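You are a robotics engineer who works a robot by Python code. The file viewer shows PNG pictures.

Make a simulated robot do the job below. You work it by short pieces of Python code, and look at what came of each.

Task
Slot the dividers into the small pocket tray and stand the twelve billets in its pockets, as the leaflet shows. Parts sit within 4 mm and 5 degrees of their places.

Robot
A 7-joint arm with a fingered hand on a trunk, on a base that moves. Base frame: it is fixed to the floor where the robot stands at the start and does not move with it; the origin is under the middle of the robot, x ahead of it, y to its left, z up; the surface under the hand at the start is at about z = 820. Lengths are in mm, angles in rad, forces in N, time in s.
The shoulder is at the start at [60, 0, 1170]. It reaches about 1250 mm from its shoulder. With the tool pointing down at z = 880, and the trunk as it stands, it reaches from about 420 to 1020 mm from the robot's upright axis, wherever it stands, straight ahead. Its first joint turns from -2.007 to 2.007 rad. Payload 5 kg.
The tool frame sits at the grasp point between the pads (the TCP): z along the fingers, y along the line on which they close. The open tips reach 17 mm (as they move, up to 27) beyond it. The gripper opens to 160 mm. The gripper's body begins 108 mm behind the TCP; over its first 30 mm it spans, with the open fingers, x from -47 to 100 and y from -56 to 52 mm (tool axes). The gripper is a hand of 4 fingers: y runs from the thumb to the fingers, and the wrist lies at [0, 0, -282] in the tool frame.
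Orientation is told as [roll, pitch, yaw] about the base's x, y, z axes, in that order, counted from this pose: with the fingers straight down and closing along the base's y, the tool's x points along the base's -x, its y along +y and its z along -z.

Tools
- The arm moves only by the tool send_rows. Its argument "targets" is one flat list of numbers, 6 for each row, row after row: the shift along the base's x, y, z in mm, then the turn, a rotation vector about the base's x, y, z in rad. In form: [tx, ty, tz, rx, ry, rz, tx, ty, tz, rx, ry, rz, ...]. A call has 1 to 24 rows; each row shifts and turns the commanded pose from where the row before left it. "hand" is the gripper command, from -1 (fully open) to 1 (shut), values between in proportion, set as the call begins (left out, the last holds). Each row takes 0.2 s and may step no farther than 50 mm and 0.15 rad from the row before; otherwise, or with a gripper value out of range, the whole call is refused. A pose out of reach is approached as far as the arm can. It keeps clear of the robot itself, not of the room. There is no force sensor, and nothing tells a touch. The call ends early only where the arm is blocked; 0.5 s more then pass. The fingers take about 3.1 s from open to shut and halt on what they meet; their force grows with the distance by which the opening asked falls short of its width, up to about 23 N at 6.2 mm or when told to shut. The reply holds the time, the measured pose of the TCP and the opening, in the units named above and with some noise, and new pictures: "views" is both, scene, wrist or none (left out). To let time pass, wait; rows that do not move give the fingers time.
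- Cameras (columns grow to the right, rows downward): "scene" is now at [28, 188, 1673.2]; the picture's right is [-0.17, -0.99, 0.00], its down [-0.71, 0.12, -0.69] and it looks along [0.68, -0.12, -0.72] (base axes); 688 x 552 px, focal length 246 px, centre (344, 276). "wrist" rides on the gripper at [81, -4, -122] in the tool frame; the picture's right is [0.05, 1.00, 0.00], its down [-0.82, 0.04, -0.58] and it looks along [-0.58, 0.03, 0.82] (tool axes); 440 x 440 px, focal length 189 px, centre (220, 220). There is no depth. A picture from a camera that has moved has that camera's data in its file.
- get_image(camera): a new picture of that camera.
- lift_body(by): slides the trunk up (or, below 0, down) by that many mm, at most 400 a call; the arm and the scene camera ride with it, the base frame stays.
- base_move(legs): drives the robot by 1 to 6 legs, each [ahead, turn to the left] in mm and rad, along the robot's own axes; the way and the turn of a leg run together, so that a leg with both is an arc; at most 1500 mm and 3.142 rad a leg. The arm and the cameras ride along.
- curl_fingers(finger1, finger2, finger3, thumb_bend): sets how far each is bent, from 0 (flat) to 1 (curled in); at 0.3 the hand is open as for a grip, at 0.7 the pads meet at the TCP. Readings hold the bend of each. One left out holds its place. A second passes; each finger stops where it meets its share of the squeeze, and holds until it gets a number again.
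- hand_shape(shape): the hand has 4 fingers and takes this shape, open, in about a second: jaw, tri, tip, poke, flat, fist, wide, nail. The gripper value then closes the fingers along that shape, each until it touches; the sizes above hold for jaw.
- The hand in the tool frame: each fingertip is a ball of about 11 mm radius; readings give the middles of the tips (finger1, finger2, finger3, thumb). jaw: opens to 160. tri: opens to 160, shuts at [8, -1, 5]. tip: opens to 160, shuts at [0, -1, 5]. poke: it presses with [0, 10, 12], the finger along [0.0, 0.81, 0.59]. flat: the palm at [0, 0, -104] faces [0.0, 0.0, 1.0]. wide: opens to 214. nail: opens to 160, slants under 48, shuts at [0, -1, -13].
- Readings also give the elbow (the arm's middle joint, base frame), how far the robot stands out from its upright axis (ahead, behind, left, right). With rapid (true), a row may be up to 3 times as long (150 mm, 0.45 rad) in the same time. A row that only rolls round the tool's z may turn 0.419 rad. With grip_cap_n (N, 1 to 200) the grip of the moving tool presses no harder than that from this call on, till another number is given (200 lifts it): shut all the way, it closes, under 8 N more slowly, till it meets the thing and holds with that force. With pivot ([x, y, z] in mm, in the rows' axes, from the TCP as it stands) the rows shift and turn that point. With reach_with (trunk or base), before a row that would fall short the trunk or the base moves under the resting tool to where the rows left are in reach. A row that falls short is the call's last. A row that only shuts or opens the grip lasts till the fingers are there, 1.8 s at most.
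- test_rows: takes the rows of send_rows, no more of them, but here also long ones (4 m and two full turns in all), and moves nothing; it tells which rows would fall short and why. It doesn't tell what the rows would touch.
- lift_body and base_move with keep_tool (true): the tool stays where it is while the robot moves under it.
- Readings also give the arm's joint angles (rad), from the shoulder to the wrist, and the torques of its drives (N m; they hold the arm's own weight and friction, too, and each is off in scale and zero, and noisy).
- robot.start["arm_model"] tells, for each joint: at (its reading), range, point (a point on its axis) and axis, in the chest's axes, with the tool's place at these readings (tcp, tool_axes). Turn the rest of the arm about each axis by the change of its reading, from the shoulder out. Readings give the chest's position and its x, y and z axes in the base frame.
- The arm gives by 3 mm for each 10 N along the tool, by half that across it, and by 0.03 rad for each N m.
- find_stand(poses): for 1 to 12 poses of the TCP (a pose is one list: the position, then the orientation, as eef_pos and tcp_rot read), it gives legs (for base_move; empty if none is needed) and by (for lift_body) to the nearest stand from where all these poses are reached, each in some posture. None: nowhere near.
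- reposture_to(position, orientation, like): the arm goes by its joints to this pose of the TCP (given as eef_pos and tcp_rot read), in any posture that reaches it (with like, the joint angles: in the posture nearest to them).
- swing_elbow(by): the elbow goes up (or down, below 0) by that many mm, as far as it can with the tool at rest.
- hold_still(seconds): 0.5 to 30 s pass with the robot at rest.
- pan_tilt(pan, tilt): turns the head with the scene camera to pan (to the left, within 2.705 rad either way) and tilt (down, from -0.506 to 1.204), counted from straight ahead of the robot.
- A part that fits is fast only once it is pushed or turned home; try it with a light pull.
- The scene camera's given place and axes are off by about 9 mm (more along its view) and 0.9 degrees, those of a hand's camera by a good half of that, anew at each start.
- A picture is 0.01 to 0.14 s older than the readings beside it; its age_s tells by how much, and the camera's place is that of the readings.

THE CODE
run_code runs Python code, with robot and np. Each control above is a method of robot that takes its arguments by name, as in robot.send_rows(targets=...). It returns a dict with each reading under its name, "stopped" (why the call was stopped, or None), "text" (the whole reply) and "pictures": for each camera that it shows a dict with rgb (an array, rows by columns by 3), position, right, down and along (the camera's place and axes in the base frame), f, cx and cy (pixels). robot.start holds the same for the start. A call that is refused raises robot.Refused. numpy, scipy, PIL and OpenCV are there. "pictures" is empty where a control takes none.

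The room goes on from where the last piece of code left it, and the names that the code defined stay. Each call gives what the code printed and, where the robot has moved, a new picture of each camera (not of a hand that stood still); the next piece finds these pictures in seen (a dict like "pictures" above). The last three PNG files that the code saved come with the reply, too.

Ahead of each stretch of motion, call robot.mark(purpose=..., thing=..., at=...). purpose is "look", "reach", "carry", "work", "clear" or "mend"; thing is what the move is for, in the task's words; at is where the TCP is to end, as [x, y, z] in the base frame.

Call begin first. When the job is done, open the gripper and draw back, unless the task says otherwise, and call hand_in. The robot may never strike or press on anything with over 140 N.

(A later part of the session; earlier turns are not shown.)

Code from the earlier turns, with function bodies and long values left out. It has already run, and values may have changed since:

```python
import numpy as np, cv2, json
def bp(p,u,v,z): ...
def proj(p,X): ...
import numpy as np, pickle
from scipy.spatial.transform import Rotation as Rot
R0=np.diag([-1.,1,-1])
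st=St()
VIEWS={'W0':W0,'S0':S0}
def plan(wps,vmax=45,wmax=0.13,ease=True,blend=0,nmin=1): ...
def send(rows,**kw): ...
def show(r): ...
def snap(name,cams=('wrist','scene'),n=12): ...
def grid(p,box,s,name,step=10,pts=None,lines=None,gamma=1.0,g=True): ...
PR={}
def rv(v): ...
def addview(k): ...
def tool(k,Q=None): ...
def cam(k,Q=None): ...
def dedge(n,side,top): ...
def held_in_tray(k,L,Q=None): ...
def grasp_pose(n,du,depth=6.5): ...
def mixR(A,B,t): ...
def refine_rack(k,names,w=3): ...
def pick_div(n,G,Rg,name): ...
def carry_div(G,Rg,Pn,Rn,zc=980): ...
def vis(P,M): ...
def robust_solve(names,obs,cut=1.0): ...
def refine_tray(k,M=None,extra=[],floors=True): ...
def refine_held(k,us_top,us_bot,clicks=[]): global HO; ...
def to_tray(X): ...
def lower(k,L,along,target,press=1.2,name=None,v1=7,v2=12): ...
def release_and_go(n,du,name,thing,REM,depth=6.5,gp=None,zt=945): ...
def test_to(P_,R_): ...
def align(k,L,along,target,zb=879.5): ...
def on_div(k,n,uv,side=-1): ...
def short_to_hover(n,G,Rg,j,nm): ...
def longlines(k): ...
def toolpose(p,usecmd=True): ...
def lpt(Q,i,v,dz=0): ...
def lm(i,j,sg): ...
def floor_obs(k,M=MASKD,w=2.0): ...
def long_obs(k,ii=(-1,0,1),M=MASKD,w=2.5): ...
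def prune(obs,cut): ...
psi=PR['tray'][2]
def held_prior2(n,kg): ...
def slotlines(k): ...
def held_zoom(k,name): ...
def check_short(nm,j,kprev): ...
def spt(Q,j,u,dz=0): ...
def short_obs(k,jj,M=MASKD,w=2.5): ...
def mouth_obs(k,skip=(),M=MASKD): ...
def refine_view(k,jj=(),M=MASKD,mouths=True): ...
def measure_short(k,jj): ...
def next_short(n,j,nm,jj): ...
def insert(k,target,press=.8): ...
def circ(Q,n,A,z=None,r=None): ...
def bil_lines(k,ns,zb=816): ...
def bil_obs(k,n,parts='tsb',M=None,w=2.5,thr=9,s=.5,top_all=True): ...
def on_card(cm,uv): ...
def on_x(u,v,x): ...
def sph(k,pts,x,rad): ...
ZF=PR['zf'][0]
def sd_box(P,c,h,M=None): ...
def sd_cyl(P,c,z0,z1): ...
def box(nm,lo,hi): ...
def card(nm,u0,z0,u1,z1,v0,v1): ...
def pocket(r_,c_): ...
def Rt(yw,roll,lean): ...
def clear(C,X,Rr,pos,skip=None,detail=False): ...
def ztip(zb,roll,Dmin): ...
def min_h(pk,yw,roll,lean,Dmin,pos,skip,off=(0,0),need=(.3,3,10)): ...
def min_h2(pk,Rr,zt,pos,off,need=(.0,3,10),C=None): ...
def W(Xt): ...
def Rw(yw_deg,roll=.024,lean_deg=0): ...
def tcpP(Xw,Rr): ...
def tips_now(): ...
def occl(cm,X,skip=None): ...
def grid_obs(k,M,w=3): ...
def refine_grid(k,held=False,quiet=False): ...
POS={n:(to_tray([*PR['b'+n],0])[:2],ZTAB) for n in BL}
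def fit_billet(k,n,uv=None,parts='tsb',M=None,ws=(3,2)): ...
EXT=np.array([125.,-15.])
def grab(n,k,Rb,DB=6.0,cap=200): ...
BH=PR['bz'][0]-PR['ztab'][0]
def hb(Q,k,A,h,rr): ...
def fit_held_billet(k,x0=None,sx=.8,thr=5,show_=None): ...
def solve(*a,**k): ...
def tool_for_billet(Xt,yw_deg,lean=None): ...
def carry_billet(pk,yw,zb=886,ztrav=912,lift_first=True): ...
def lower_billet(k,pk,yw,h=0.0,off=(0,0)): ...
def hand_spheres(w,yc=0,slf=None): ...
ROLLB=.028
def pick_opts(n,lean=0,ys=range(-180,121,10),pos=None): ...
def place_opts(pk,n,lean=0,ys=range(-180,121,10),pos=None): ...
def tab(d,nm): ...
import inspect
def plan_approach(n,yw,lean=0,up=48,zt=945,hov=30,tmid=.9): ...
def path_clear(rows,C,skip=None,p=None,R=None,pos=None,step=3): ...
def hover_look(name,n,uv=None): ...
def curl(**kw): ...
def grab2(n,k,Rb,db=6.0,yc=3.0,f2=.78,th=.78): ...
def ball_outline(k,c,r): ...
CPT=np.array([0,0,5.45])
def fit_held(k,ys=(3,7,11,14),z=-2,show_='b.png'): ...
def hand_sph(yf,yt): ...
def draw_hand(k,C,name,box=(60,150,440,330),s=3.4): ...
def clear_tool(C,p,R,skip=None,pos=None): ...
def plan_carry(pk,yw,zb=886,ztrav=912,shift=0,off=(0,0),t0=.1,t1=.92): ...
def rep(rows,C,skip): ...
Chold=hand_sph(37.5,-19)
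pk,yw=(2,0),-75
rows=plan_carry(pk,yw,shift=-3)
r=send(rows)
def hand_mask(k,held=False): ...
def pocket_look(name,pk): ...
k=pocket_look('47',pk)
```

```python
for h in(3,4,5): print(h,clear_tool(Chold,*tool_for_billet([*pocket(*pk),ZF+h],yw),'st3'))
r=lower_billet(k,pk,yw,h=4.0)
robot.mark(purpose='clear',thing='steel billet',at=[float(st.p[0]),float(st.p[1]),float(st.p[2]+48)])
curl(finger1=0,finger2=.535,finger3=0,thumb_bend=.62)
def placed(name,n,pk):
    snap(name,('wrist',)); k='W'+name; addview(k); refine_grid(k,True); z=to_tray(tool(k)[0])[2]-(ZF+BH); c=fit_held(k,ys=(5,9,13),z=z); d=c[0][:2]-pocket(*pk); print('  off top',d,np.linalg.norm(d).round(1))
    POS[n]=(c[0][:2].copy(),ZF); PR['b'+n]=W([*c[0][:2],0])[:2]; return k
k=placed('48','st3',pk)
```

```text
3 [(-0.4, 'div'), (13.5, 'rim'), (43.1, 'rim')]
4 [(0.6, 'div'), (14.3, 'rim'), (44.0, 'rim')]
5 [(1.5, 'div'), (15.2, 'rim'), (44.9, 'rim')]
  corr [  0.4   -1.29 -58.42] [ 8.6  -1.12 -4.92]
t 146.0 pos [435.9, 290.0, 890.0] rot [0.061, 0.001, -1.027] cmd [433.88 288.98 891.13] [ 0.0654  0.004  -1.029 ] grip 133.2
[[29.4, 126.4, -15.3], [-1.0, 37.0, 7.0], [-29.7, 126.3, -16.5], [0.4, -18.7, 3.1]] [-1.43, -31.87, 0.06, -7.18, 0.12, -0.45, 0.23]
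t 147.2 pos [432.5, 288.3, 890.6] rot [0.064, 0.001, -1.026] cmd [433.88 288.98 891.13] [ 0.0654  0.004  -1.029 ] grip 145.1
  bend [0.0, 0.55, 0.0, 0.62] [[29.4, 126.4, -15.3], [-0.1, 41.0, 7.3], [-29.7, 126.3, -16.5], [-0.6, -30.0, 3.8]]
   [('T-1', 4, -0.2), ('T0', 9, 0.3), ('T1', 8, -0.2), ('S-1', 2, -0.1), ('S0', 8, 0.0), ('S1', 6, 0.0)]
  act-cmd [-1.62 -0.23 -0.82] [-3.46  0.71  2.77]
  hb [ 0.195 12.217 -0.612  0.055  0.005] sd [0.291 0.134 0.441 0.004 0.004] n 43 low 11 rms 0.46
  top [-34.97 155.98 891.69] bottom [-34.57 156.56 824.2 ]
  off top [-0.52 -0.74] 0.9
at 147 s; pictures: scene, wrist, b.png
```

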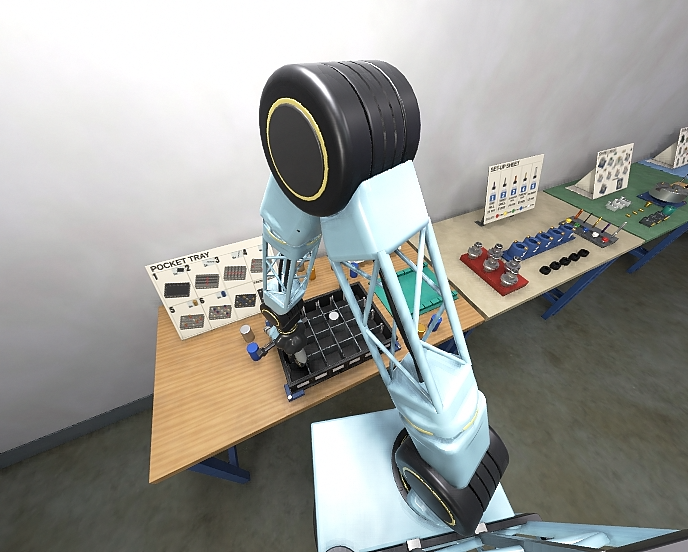

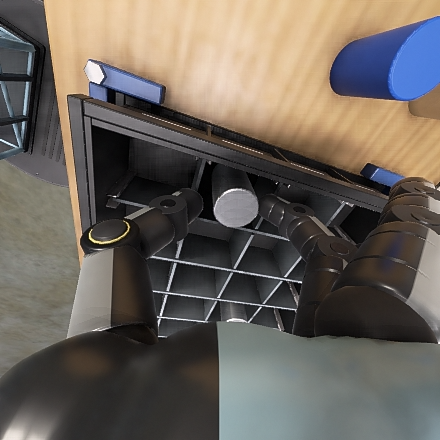

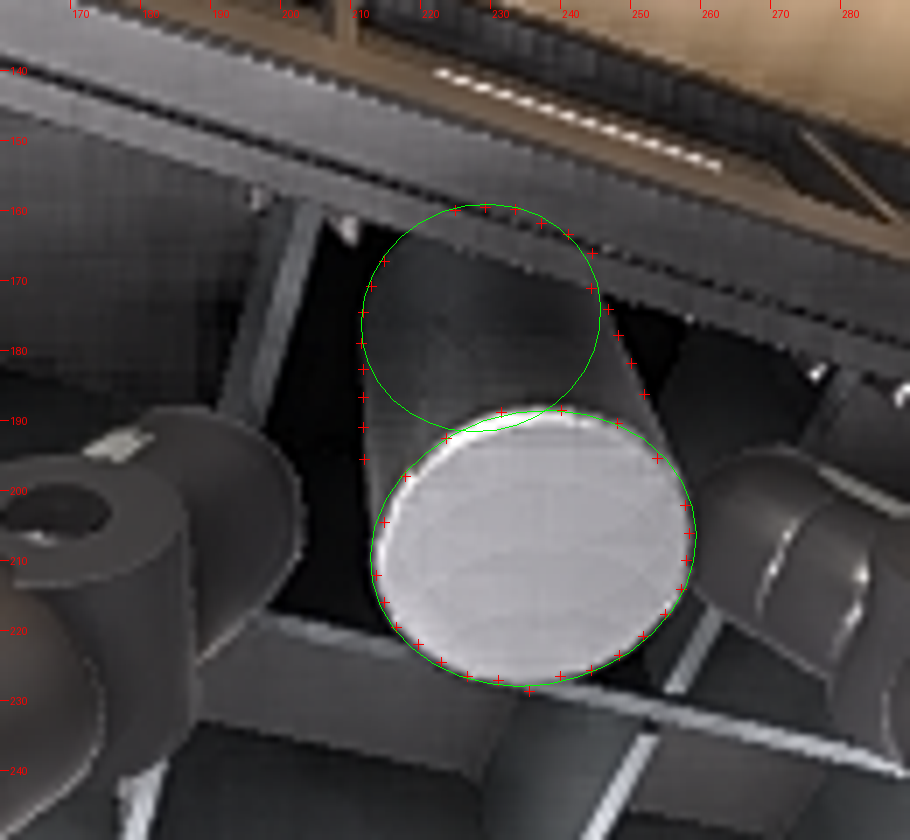

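```python
print(tips_now())
DB=7.0; YC=9.0
def plan_approach(n,yw,lean=0,up=48,zt=945,hov=30,tmid=.9,shift=3,db=None,roll=None):
    Rb=Rw(yw,ROLLB if roll is None else roll,lean); G=tcpP(np.r_[PR['b'+n],PR['bz'][0]-(db or DB)],Rb)-Rb.as_matrix()@R0@[0,YC,0]; p0=st.p.copy(); Rc=st.R
    ey=Rc.as_matrix()@R0@[0,1,0]; p0=p0+shift*ey+[0,0,2.]
    mid=lambda t,z:np.r_[((1-t)*p0+t*G)[:2],z]
    zt=max(zt,p0[2]+up)
    wps=[(mid(0,max(p0[2]+1,min(p0[2]+30,zt-12))),Rc,18),(mid(.08,zt),mixR(Rc,Rb,.08),34),(mid(tmid,zt),Rb,45),(mid(1,max(zt-12,G[2]+hov+4)),Rb,22),(G+[0,0,hov],Rb,14)]
    sp=st.p; st.p=p0; rows=np.vstack([np.r_[st.p-sp,0,0,0],plan(wps,blend=1,wmax=.14)]); st.p=sp
    return rows,Rb,G
Cop=hand_sph(43,-30)
for y_ in(-50,-40,-30,-20,0):
    rows,Rb,G=plan_approach('st4',y_,tmid=.85); print(y_,clear_tool(Cop,G,Rb,'st4'))
rep(rows,Cop,'st3')
# corner options with the true pinch
def corner_h(pk,yw,n,lean=0,off=(0,0),C=None,hbq=(0,11,-2,.06,0),roll=None):
    sv=PR['hb'].copy(); PR['hb']=np.array(hbq,float); PR['hb'][4]=np.radians(lean)*LS
    if lean: PR['hb'][0]=-np.sin(PR['hb'][4])*(5.45-hbq[2])
    ok=lambda h:all(a[0]>=b_ for a,b_ in zip(clear_tool(C,*tool_for_billet([*(pocket(*pk)+off),ZF+h],yw),n),(0,3,8)))
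    lo,hi=0,28
    if ok(0): hi=0
    else:
        for _ in range(6):
            m=(lo+hi)/2
            if ok(m): hi=m
            else: lo=m
    why=clear_tool(C,*tool_for_billet([*(pocket(*pk)+off),ZF+hi],yw),n); PR['hb']=sv
    return round(hi,1),why
LS=1
for y_ in range(-58,-37,2): print(y_,corner_h((0,0),y_,'st4',C=hand_sph(38,-19)),corner_h((0,0),y_,'st4',C=hand_sph(41,-30))[0],corner_h((0,0),y_,'st4',C=hand_sph(41,-30),off=(-1.3,-1.3))[0])
```

```text
[[ 30.24 125.78 -15.56]
 [ -0.12  40.51   7.8 ]
 [-30.29 125.54 -15.82]
 [  0.14 -25.72   3.46]]
-50 [(22.5, 'ny2'), (17.0, 'leaflet'), (43.2, 'ny2')]
-40 [(29.6, 'ny2'), (26.3, 'leaflet'), (41.7, 'rim')]
-30 [(29.6, 'rim'), (38.2, 'leaflet'), (37.9, 'rim')]
-20 [(26.1, 'rim'), (52.3, 'leaflet'), (35.4, 'rim')]
0 [(23.2, 'rim'), (84.6, 'ny2'), (33.7, 'rim')]
16 rows; min [(1.3, 'div'), (15.6, 'rim'), (46.7, 'rim')] at [0, 0, 0] end [558. 454. 914.]
-58 (11.8, [(0.1, 'rim'), (37.3, 'leaflet'), (48.8, 'rim')]) 16.6 14.4
-56 (10.5, [(0.0, 'rim'), (37.8, 'leaflet'), (47.4, 'rim')]) 15.8 12.7
-54 (8.8, [(0.0, 'rim'), (38.3, 'leaflet'), (45.7, 'rim')]) 14.9 11.4
-52 (7.4, [(-0.0, 'rim'), (39.0, 'leaflet'), (44.4, 'rim')]) 13.1 9.6
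-50 (5.7, [(-0.0, 'rim'), (39.7, 'leaflet'), (42.7, 'rim')]) 10.9 7.4
-48 (6.1, [(-0.0, 'rim'), (41.4, 'leaflet'), (43.1, 'rim')]) 11.4 7.0
-46 (8.3, [(0.1, 'rim'), (44.2, 'leaflet'), (45.3, 'rim')]) 14.0 10.1
-44 (10.5, [(0.0, 'rim'), (46.0, 'rim'), (47.4, 'rim')]) 15.8 12.2
-42 (11.8, [(-0.0, 'rim'), (46.1, 'rim'), (48.8, 'rim')]) 16.6 14.4
-40 (14.0, [(0.1, 'rim'), (47.0, 'rim'), (50.9, 'rim')]) 17.5 15.8
-38 (15.3, [(0.1, 'rim'), (47.4, 'rim'), (52.3, 'rim')]) 17.9 16.6
at 147 s; pictures: scene, wrist
```

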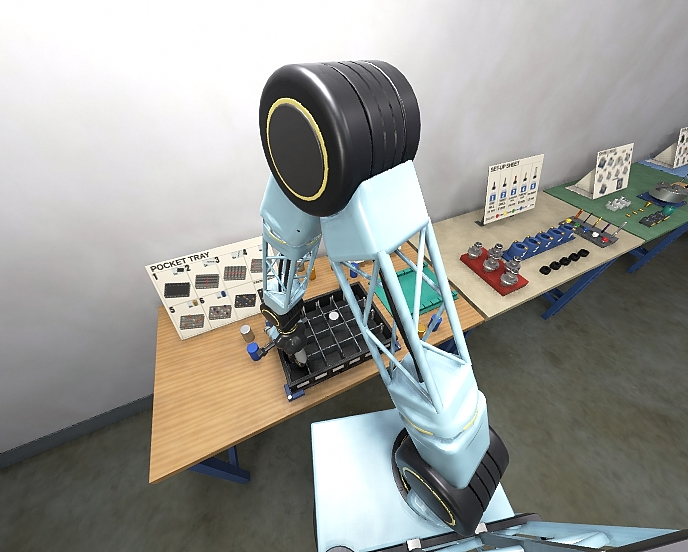

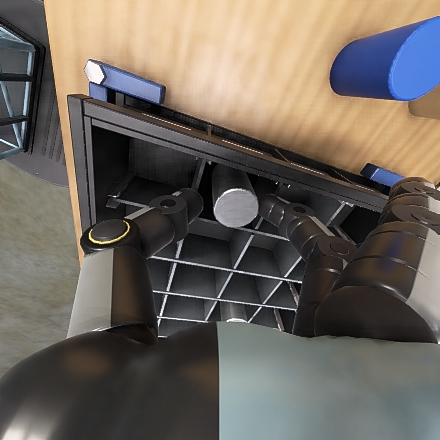

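```python
rows,Rb,G=plan_approach('st4',-35,tmid=.85,db=6.5)
o=path_clear(rows,Cop,None); print([x[:3] for x in o[2:]])
robot.mark(purpose='reach',thing='steel billet',at=[float(x) for x in G])
r=send(rows); show(r); print(r['bend'],r['fingertips'])
k=hover_look('49','st4')
```

```text
[[(9.8, 'st3'), (33.0, 'rim'), (63.6, 'rim')], [(20.7, 'st3'), (51.1, 'rim'), (79.1, 'rim')], [(32.7, 'st3'), (59.9, 'rim'), (88.8, 'st3')], [(34.7, 'rim'), (67.1, 'rim'), (90.4, 'rim')], [(34.8, 'rim'), (68.7, 'st4'), (89.6, 'rim')], [(36.0, 'rim'), (72.4, 'st4'), (89.3, 'rim')], [(38.1, 'st4'), (75.0, 'leaflet'), (87.6, 'rim')], [(31.0, 'st4'), (60.3, 'leaflet'), (82.3, 'rim')], [(23.3, 'st4'), (50.8, 'leaflet'), (74.0, 'rim')], [(16.4, 'st4'), (46.2, 'leaflet'), (66.4, 'rim')]]
t 150.4 pos [551.2, 455.1, 914.9] rot [0.025, 0.001, -0.325] cmd [552.56 454.52 914.86] [ 0.028   0.     -0.3259] grip 143.7
[0.0, 0.53, 0.0, 0.62] [[29.4, 126.4, -15.3], [-0.2, 44.9, 5.9], [-29.7, 126.3, -16.5], [0.0, -28.8, 4.3]]
st4 [555.82 464.59] n 36 rms 0.5
  moved [0.33 1.41] tray [121.34 286.68] act-cmd [-0.64  0.6  -0.07]
at 150 s; pictures: scene, wrist, a.png
```

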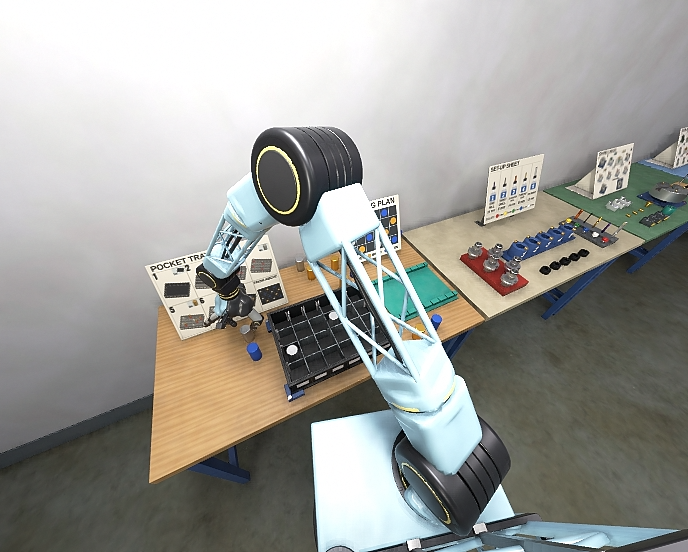

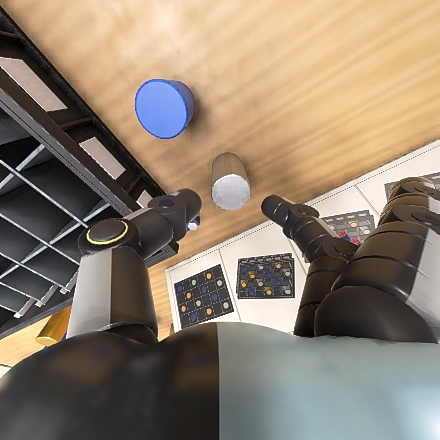

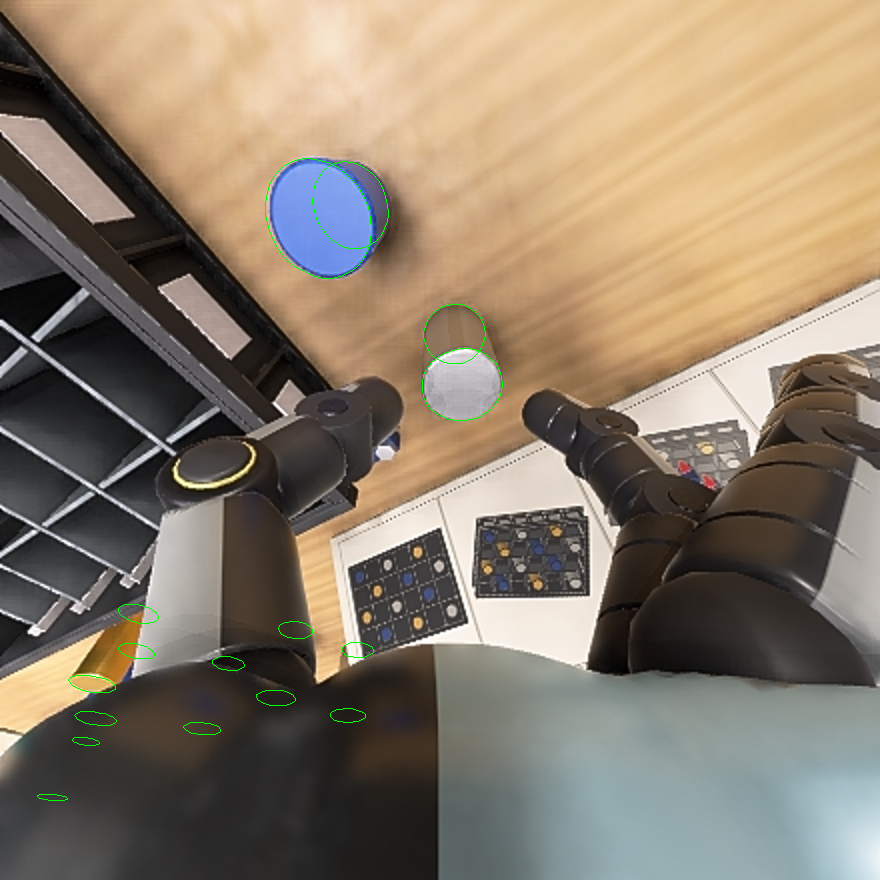

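```python
Gb=grab2('st4',k,Rb,db=7.0,yc=9.5)
snap('50',('wrist',)); addview('W50'); c=fit_held('W50')
```

```text
t 151.5 pos [552.5, 455.4, 883.2] rot [0.025, 0.001, -0.327] cmd [553.17 455.03 884.38] [ 0.028   0.     -0.3259] grip 143.7
t 152.7 pos [552.8, 455.3, 883.4] rot [0.026, 0.001, -0.327] cmd [553.17 455.03 884.38] [ 0.028   0.     -0.3259] grip 123.0
  bend [0.0, 0.52, 0.0, 0.69] [[29.4, 126.4, -15.3], [-0.4, 46.6, 8.6], [-29.7, 126.3, -16.5], [-0.2, -8.3, -1.5]]
  hb [ 0.621 14.79  -2.814  0.082 -0.011] sd [0.44  0.237 0.671 0.005 0.005] n 26 low 13 rms 0.67
  top [123.63 290.32 886.74] bottom [122.07 286.8  819.35]
at 153 s; pictures: scene, wrist, b.png
```

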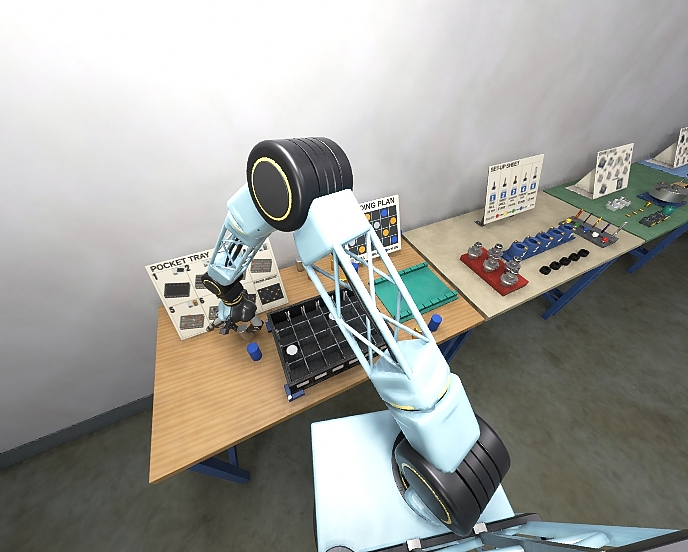

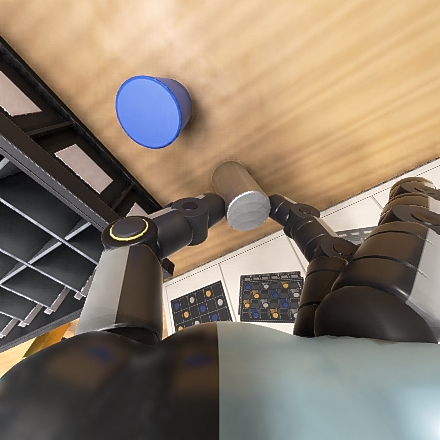

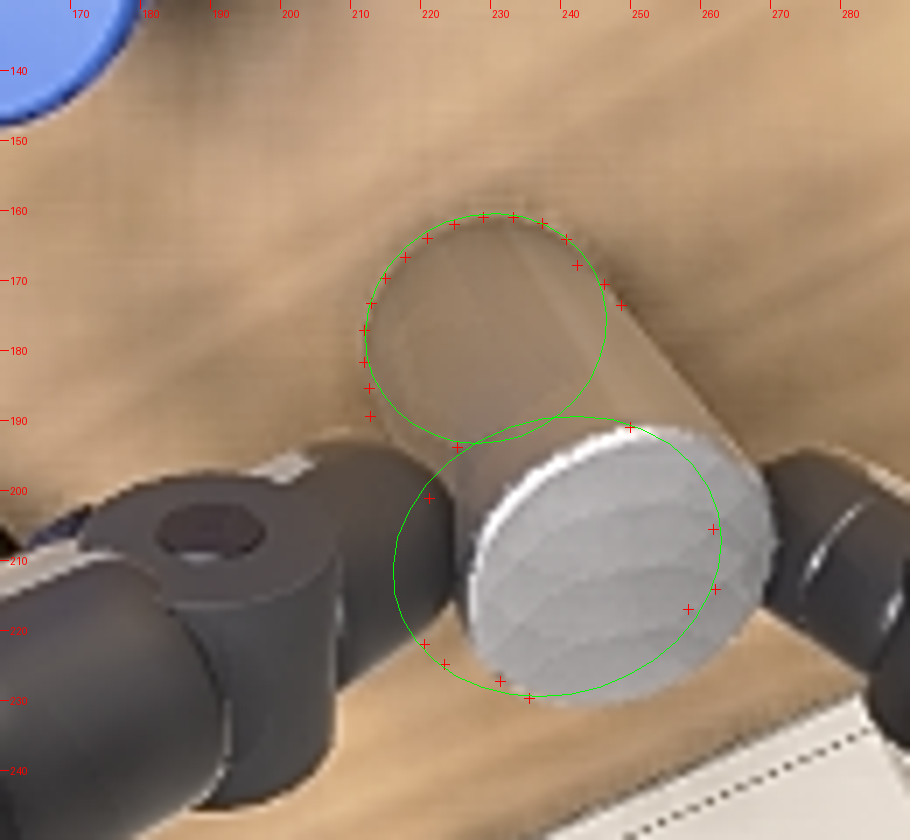

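```python
c=fit_held_billet('W50',[0,23,-4,.2,0],show_='b.png')
def depths(ft=None):
    ft=np.array(st.last['fingertips'] if ft is None else ft); q=PR['hb']; ax=rv([q[3],q[4],0])@[0,0,1]
    return [round(float((ft[i]-q[:3])@ax),1) for i in(1,3)],[round(float(np.linalg.norm(np.cross(ft[i]-q[:3],ax))),1) for i in(1,3)]
print(depths()); print(st.last['joint torques'],st.log[-2]['joint torques'])
ft=st.last['fingertips']
grid(VIEWS['W50'],(150,175,310,245),8,'a.png',lines=[ball_outline('W50',ft[1],11),ball_outline('W50',ft[3],13)],gamma=.7)
print(robot.start['text'][:3000])
```

```text
hb [ 0.629 21.952 -4.863  0.199  0.003] sd [0.295 0.156 0.428 0.004 0.004] n 42 low 13 rms 0.42
  top [127.7  296.15 888.97] bottom [120.89 286.76 822.48]
([8.3, 9.3], [26.8, 29.0])
[-3.25, -39.76, 5.13, -11.0, 0.24, -0.32, 0.34] [-1.91, -39.94, 5.03, -9.89, 0.15, -0.3, 0.24]
time_s: 0.0
eef_pos: [623.2, -139.9, 1064.8]
tcp_rot: [0.0, 0.0, 0.0]
grip_width: 160.1
shape: jaw
bend: [0.3, 0.3, 0.3, 0.3]
fingertips: [[30.6, 89.3, 7.2], [0.4, 90.2, 6.9], [-29.9, 90.4, 6.7], [0.4, -92.8, 3.9]]
joint angles: [0.623, 0.379, 0.457, 1.963, -0.218, 0.846, -1.618]
joint torques: [-0.82, -27.31, 2.18, -12.37, -0.02, -0.21, 0.2]
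elbow: [250.0, -113.0, 1620.9]
trunk travel left (down, up): [-525.0, 465.0]
robot x, y, heading: [3.3, -1.8, 0.001]
stands out: [678.0, 310.0, 350.0, 350.0]
chest position: [0.1, 0.1, 1169.7]
chest axes: [[1.0, 0.0, -0.0001], [0.0, 1.0, 0.0], [0.0001, 0.0, 1.0]]
head pan, tilt: [-0.171, 0.805]
at 153 s; pictures: b.png, a.png
```

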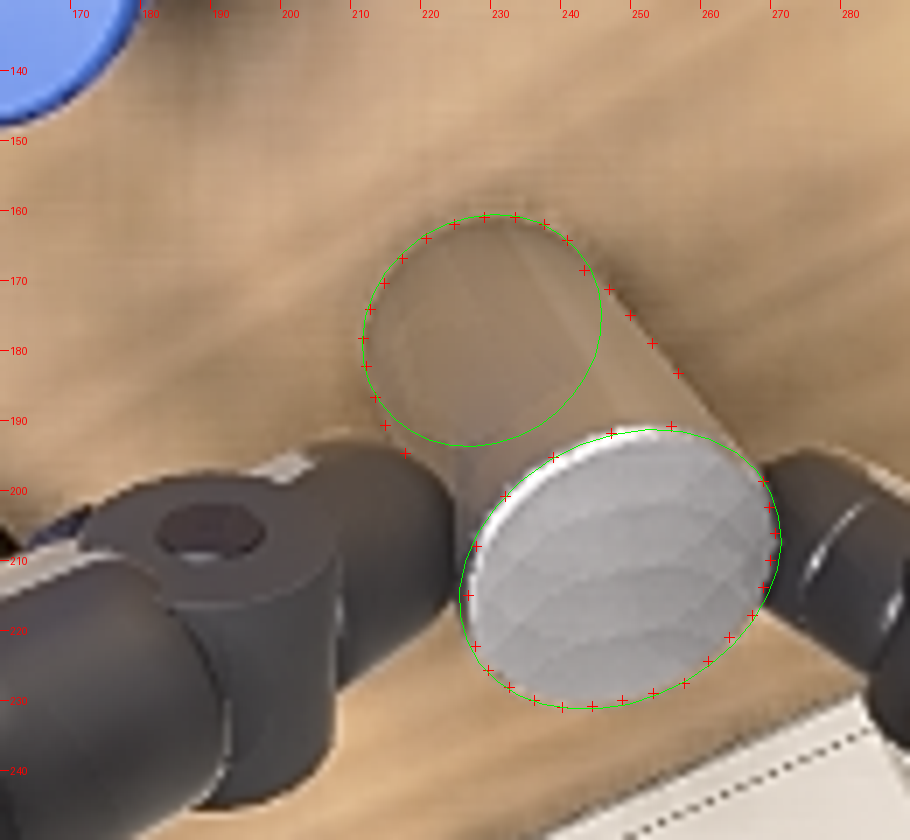

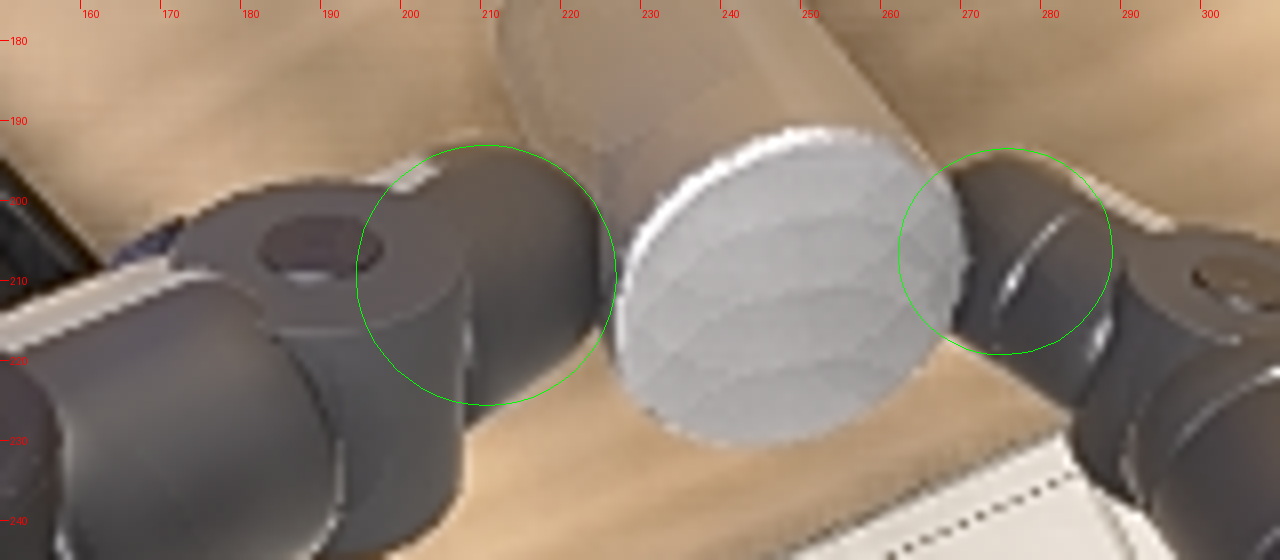

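```python
def hand_sph(yf,yt,zf=7.1,zt=None):
    C=[]
    if zt is None: zt=3.7-max(0,yt+19)*.4
    def cap(a,b,r0,r1,grp):
        a=np.array(a,float);b=np.array(b,float);n=max(2,int(np.linalg.norm(b-a)/(r0/3))+1)
        for t_ in np.linspace(0,1,n): C.append([*(a+t_*(b-a)),r0+t_*(r1-r0),grp])
    y=yf; s_=np.radians(43-(y-21.5)*.81); tip=[0,y,zf]; dip=[0,y+25*np.sin(s_),zf-25*np.cos(s_)]; f=(y-21.5)/68.5; pip=[0,52+18*f,-50.2-6.8*f]
    cap(tip,dip,11,11.5,0);cap(dip,pip,12,13,0);cap(pip,[0,40,-110],13,15,2)
    y=yt; f=(-y-24.5)/68; s_=np.radians(26-44*f); tip=[0,y,zt]; ip=[0,y-24*np.sin(s_),zt-24*np.cos(s_)]; mp=[0,-55-11*f,-53.8-4*f]
    cap(tip,ip,13,13.5,0);cap(ip,mp,14,15,0);cap(mp,[0,-36,-112],15,19,2)
    for x in(-30,30):
        cap([x,*EXT],[x,106,-30],11,11.5,1);cap([x,106,-30],[x,77.5,-62],12,13,1);cap([x,77.5,-62],[x,40,-110],13,15,1)
    for x in(-25,25):
        for y in(-30,27): cap([x,y,-128],[x,y*.6,-160],27,27,2)
    cap([40,-4,-170],[88,-4,-135],15,22,2);cap([0,0,-165],[0,0,-240],42,50,2);cap([0,0,-250],[0,0,-285],62,62,2)
    return np.array(C)
q=tuple(PR['hb']); Chold=hand_sph(47.3,-8.8,8,-.8)
draw_hand('W50',Chold,'a.png')
for y_ in range(-54,-41,2): print(y_,corner_h((0,0),y_,'st4',C=Chold,hbq=q),corner_h((0,0),y_,'st4',C=hand_sph(51,-16,7),hbq=q),corner_h((0,0),y_,'st4',C=hand_sph(51,-16,7),hbq=q,off=(-1,-1))[0])
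PR['hb'][3]=.18
rows=plan_carry((0,0),-48,shift=-4,zb=896,ztrav=912); rep(rows,Chold,'st4'); print(np.round(rows,2))
```

```text
-54 (4.8, [(-0.0, 'rim'), (38.9, 'rim'), (42.0, 'div')]) (14.4, [(0.0, 'rim'), (47.1, 'rim'), (51.7, 'div')]) 12.2
-52 (1.3, [(0.1, 'rim'), (36.9, 'rim'), (39.4, 'div')]) (13.1, [(-0.0, 'rim'), (46.8, 'rim'), (51.0, 'div')]) 9.6
-50 (0.4, [(0.1, 'div'), (37.0, 'rim'), (39.4, 'div')]) (11.4, [(-0.0, 'rim'), (46.1, 'rim'), (50.1, 'div')]) 9.2
-48 (1.3, [(0.1, 'div'), (38.5, 'rim'), (41.0, 'div')]) (9.2, [(0.2, 'div'), (45.0, 'rim'), (48.8, 'div')]) 9.6
-46 (2.2, [(0.2, 'div'), (39.3, 'rim'), (41.9, 'div')]) (11.8, [(-0.0, 'rim'), (47.3, 'rim'), (51.3, 'div')]) 10.1
-44 (3.5, [(-0.0, 'rim'), (39.7, 'rim'), (42.3, 'div')]) (14.0, [(0.2, 'rim'), (48.6, 'rim'), (52.6, 'div')]) 11.4
-42 (7.9, [(-0.0, 'rim'), (42.7, 'rim'), (45.7, 'div')]) (14.9, [(-0.0, 'rim'), (48.7, 'rim'), (52.8, 'div')]) 13.1
10 rows; min [(38.1, 'rim'), (32.3, 'leaflet'), (40.2, 'rim')] at [0, 0, 0] end [565. 317. 955.]
[[ -1.28  -3.79   2.     0.     0.     0.  ]
 [  0.     0.    13.44   0.     0.     0.  ]
 [  0.     0.    18.82   0.     0.     0.  ]
 [  0.12  -1.22  21.56   0.    -0.    -0.  ]
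 [  0.97 -10.17  18.47   0.01  -0.01  -0.02]
 [  2.48 -25.91   9.89   0.03  -0.01  -0.05]
 [  3.39 -35.45   2.23   0.04  -0.02  -0.07]
 [  3.22 -33.66  -2.28   0.03  -0.02  -0.06]
 [  2.04 -21.35  -6.28   0.02  -0.01  -0.03]
 [  0.64  -6.66  -7.45   0.    -0.    -0.01]]
at 153 s; pictures: a.png
```

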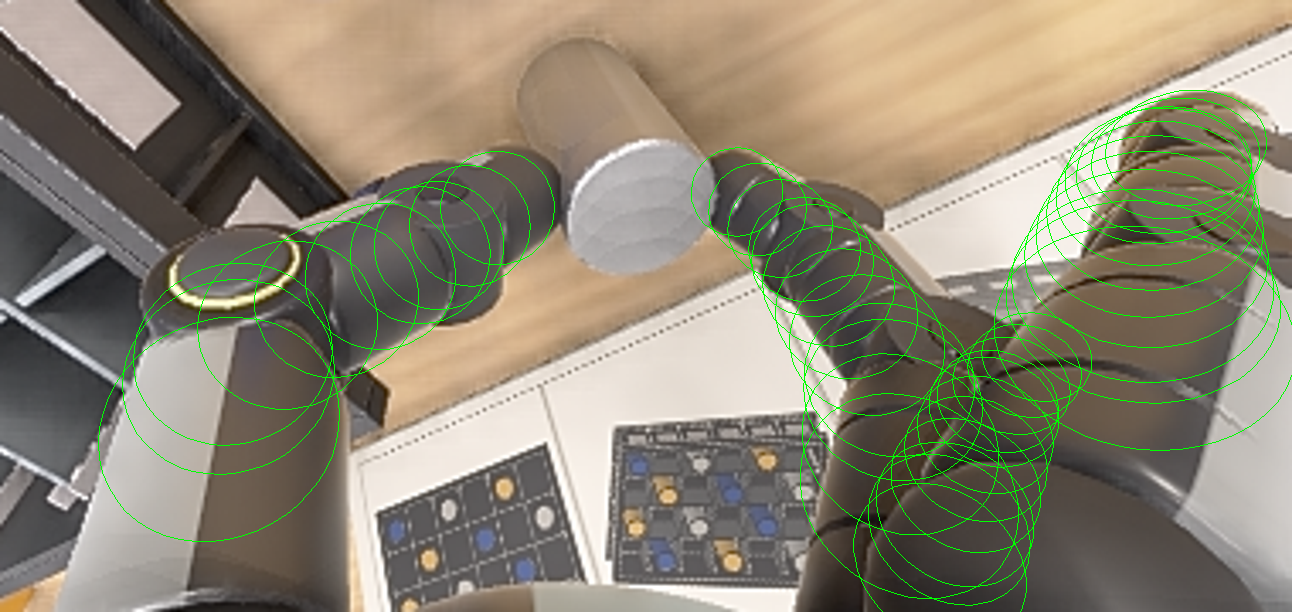

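```python
pk,yw=(0,0),-49
rows=plan_carry(pk,yw,shift=-4,zb=897,ztrav=915)
robot.mark(purpose='carry',thing='steel billet',at=[float(x) for x in tool_for_billet([*pocket(*pk),ZF+5],yw)[0]])
r=send(rows); show(r); print(r['bend'],r['fingertips'])
def fit_held(k,ys=(3,7,11,14),z=-2,show_='b.png',tls=(.03,.08,.13)):
    import io,contextlib
    best=None
    for y in ys:
        for tl in tls:
            with contextlib.redirect_stdout(io.StringIO()) as f:
                try: fit_held_billet(k,[0,y,z,tl,LEAN0])
                except Exception as e: continue
            tx=f.getvalue().split(); n=int(tx[tx.index('n')+1]); rms=float(tx[tx.index('rms')+1]); sc=n/(1+(rms/.5)**2)
            if best is None or sc>best[0]: best=(sc,PR['hb'].copy())
    return fit_held_billet(k,list(best[1]*[0,1,1,1,1]),show_=show_)
LEAN0=0
def hand_mask(k,held=False):
    r=VIEWS[k]['read']; ft=r['fingertips']; C=hand_sph(ft[1][1],ft[3][1]); t,R=tool(k); cm=cam(k); M=np.zeros((440,440),np.uint8); M[322:]=1
    C=C[(C[:,2]>-113)]
    if held:
        q=PR['hb']; ax=rv([q[3],q[4],0])@[0,0,1]; C=np.vstack([C]+[[*(q[:3]+ax*h),18,0] for h in np.linspace(0,BH,8)])
    X=C[:,:3]@R.T+t; dz=(X-cm['position'])@cm['along']
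    for q,z_,r_ in zip(proj(cm,X),dz,C[:,3]):
        if z_>25: cv2.circle(M,(int(q[0]),int(q[1])),int((r_+2)*cm['f']/z_*1.15+3),1,-1)
    return M
def pocket_look(name,pk):
    snap(name,('wrist',)); k='W'+name; addview(k); q0=PR['hb'].copy(); q=refine_grid(k,True)
    c=fit_held(k,ys=q0[1]+np.array([-2.5,0,2.5]),z=q0[2]+.5,tls=q0[3]+np.array([-.05,0,.04])); print('  pocket',pocket(*pk),'depths',depths())
    grid(VIEWS[k],(0,0,440,440),2,'a.png',pts=q,g=False); return k
k=pocket_look('51',pk)
```

```text
t 155.4 pos [564.9, 315.7, 955.1] rot [0.175, -0.005, -0.568] cmd [564.45 317.01 955.79] [ 0.18   -0.0026 -0.5705] grip 122.0
[0.0, 0.51, 0.0, 0.7] [[29.4, 126.4, -15.3], [0.1, 48.3, 7.8], [-29.7, 126.3, -16.5], [-0.1, -7.7, -1.4]]
   [('T-1', 6, -0.8), ('T0', 12, 0.5), ('T1', 6, 0.4), ('S-2', 4, 0.1), ('S-1', 2, -0.1), ('S0', 5, -0.1), ('S1', 6, -0.1), ('S2', 7, 0.4)]
  act-cmd [-0.92 -0.9  -1.7 ] [-4.56  0.07  2.01]
  hb [ 0.536 22.733 -4.038  0.2    0.008] sd [0.298 0.157 0.43  0.004 0.004] n 41 low 13 rms 0.29
  top [102.95 156.71 962.04] bottom [101.59 155.83 894.56]
  pocket [103.35 156.71] depths ([6.5, 8.6], [27.4, 29.3])
at 155 s; pictures: scene, wrist, b.png, a.png
```

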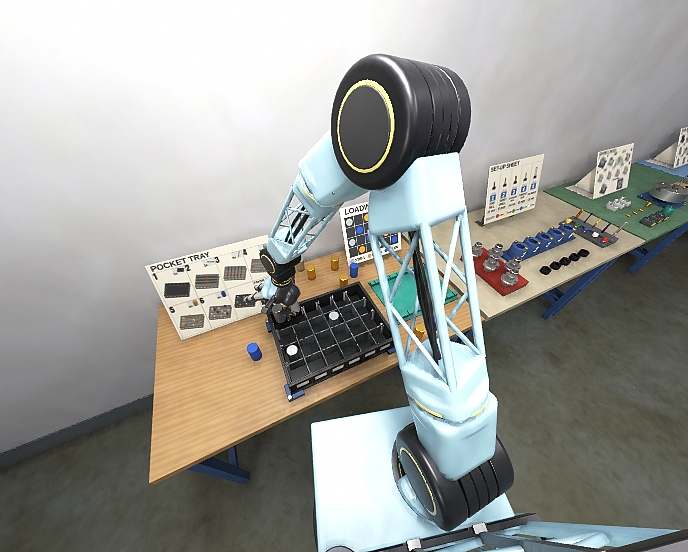

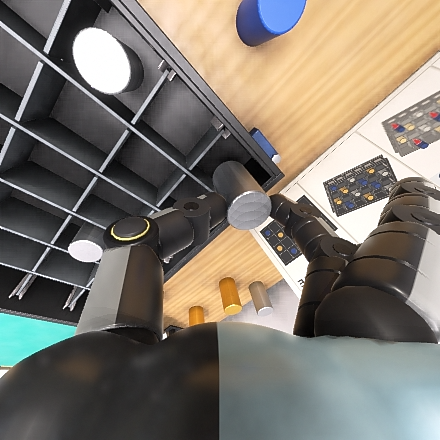

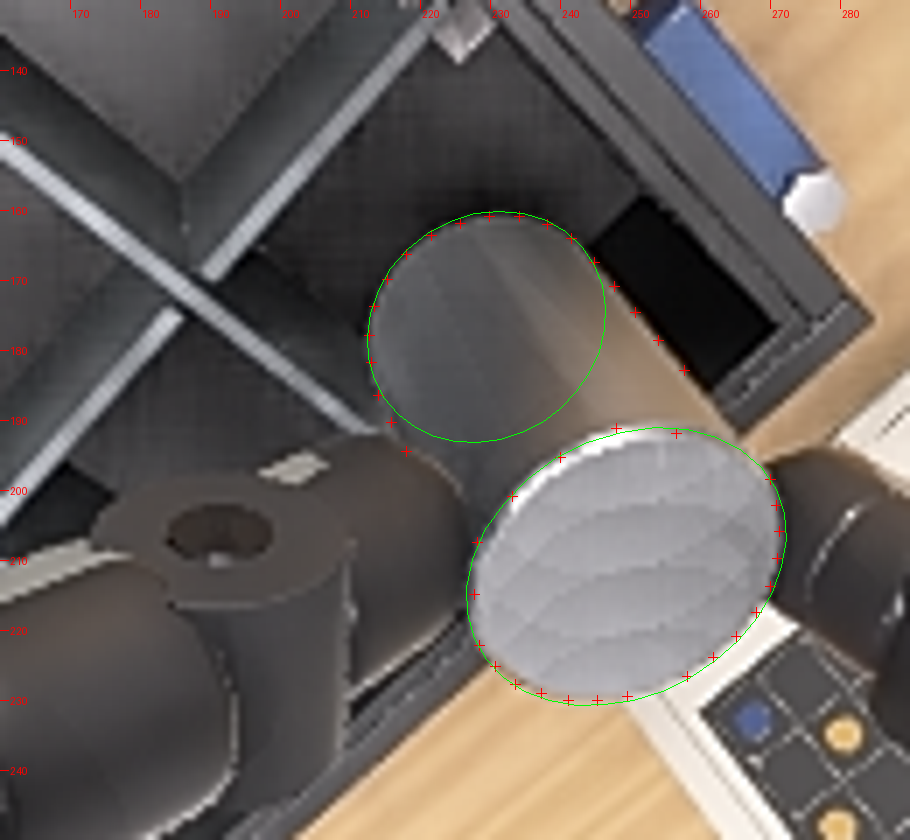

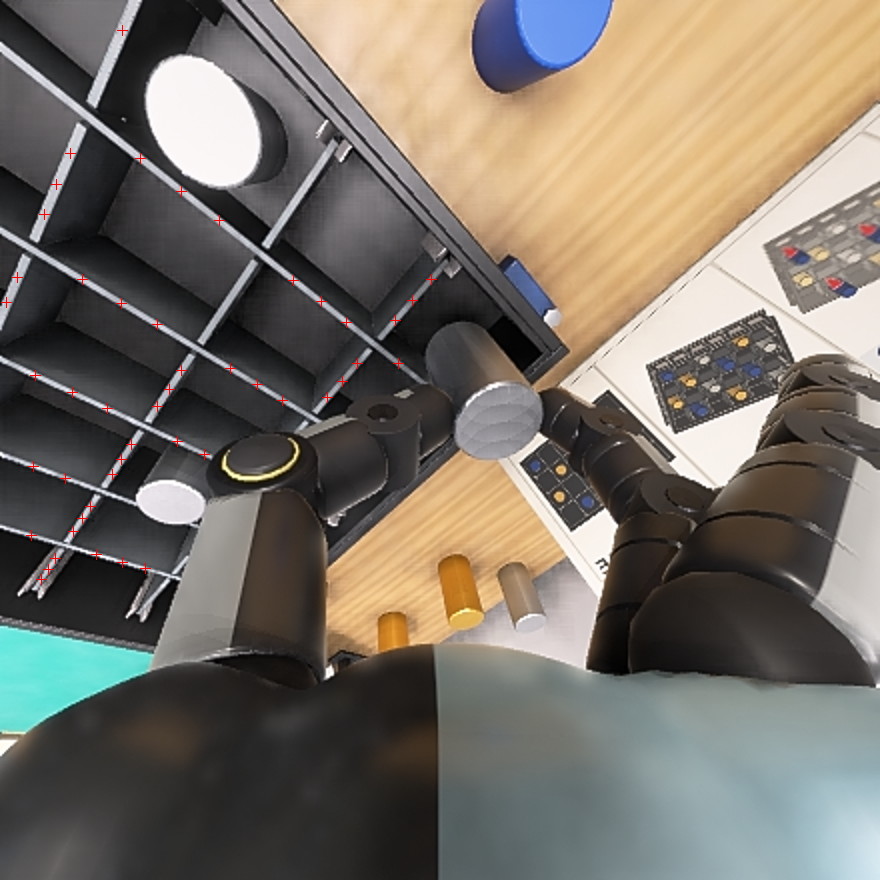

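```python
Chold=hand_sph(48,-8,7.8,-1.2)
for h in(3,5,7): print(h,clear_tool(Chold,*tool_for_billet([*(pocket(*pk)-.6),ZF+h],yw),'st4'),clear_tool(hand_sph(51,-15,7),*tool_for_billet([*(pocket(*pk)-.6),ZF+h],yw),'st4')[0])
r=lower_billet(k,pk,yw,h=5.5,off=(-.6,-.6))
snap('52',('wrist',)); addview('W52'); refine_grid('W52',True); q0=PR['hb'].copy(); c=fit_held('W52',ys=[q0[1]],z=q0[2],tls=[q0[3]])
```

```text
3 [(2.0, 'div'), (39.3, 'rim'), (43.0, 'div')] (-4.2, 'div')
5 [(2.7, 'rim'), (41.0, 'rim'), (44.8, 'div')] (-2.6, 'div')
7 [(2.8, 'rim'), (42.7, 'rim'), (46.7, 'div')] (-0.8, 'div')
  corr [  0.06  -0.45 -67.31] [ 18.19 -15.65  -2.47]
t 157.6 pos [564.2, 316.9, 887.4] rot [0.205, -0.006, -0.57] cmd [564.51 316.56 888.47] [ 0.2038 -0.0059 -0.573 ] grip 122.0
[[29.4, 126.4, -15.3], [0.1, 48.3, 7.8], [-29.7, 126.3, -16.5], [-0.1, -7.7, -1.4]] [-2.33, -36.67, 4.43, -10.66, 0.37, -1.03, 0.4]
   [('T0', 8, 0.1), ('S0', 3, 0.2), ('S1', 4, -0.0), ('S2', 6, 0.0)]
  act-cmd [-2.21  0.39 -1.25] [ 1.63 -1.62  1.9 ]
  hb [ 0.14  22.975 -3.355  0.195 -0.008] sd [0.291 0.16  0.429 0.004 0.004] n 41 low 11 rms 0.5
  top [102.4  157.61 895.21] bottom [103.57 157.34 827.72]
at 158 s; pictures: scene, wrist, b.png
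```

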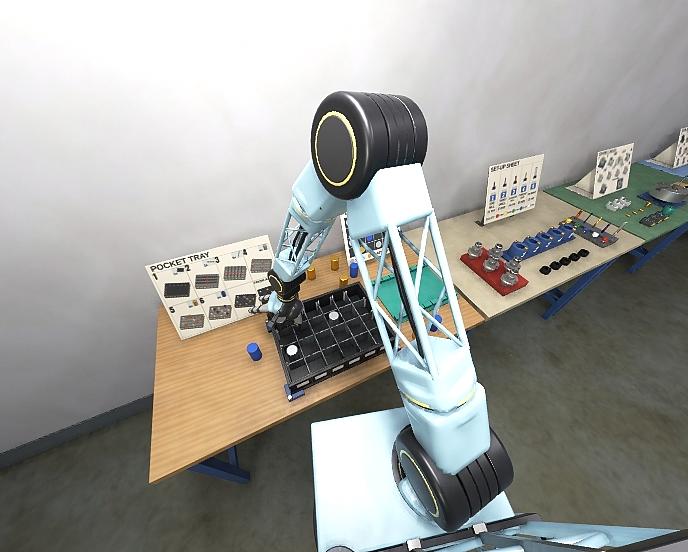

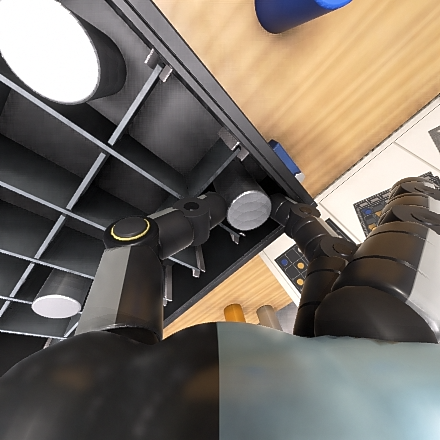

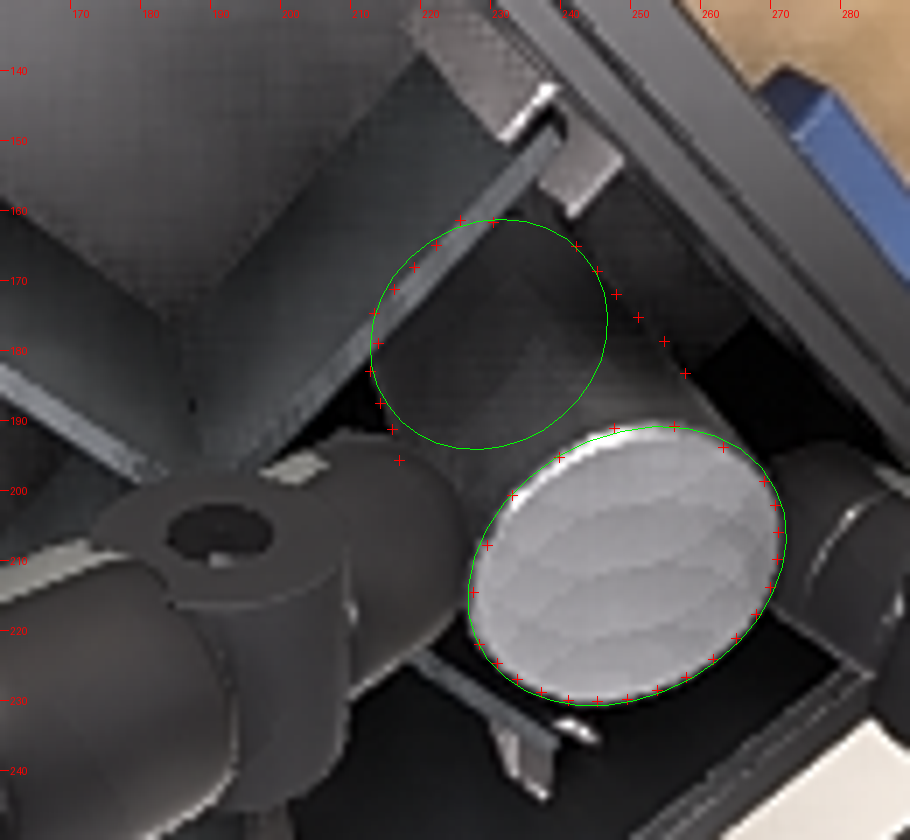

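```python
robot.mark(purpose='clear',thing='steel billet',at=[float(st.p[0]),float(st.p[1]),float(st.p[2]+48)])
curl(finger1=0,finger2=.505,finger3=0,thumb_bend=.685); print(st.last['joint torques'])
def placed(name,n,pk):
    snap(name,('wrist',)); k='W'+name; addview(k); q0=PR['hb'].copy(); refine_grid(k,True); t,R=tool(k)
    x=R.T@(W([*pocket(*pk),ZF+BH])-t); c=fit_held(k,ys=x[1]+np.array([-3,0,3]),z=x[2],tls=[q0[3]])
    # top centre on the known height
    cm=cam(k); X=bp(cm,*proj(cm,[W(c[0])])[0],ZF+BH); uv=to_tray(X)[:2]; d=uv-pocket(*pk); print('  off top (free z)',c[0][:2]-pocket(*pk),' at known z',d,np.linalg.norm(d).round(1))
    POS[n]=(uv.copy(),ZF); PR['b'+n]=W([*uv,0])[:2]; return k
k=placed('53','st4',pk)
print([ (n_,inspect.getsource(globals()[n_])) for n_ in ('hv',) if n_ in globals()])
```

```text
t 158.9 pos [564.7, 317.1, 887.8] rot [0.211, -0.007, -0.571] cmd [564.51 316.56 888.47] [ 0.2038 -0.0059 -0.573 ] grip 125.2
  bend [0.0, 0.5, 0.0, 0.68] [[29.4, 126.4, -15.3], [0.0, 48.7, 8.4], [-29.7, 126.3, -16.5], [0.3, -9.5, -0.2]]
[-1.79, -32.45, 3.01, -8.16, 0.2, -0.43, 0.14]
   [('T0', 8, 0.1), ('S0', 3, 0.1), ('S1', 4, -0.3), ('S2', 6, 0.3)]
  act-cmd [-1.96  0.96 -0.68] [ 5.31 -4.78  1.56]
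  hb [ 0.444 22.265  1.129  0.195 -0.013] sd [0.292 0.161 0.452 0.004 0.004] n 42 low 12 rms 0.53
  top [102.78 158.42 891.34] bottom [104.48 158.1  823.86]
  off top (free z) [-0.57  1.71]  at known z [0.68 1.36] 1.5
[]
at 159 s; pictures: scene, wrist, b.png
```

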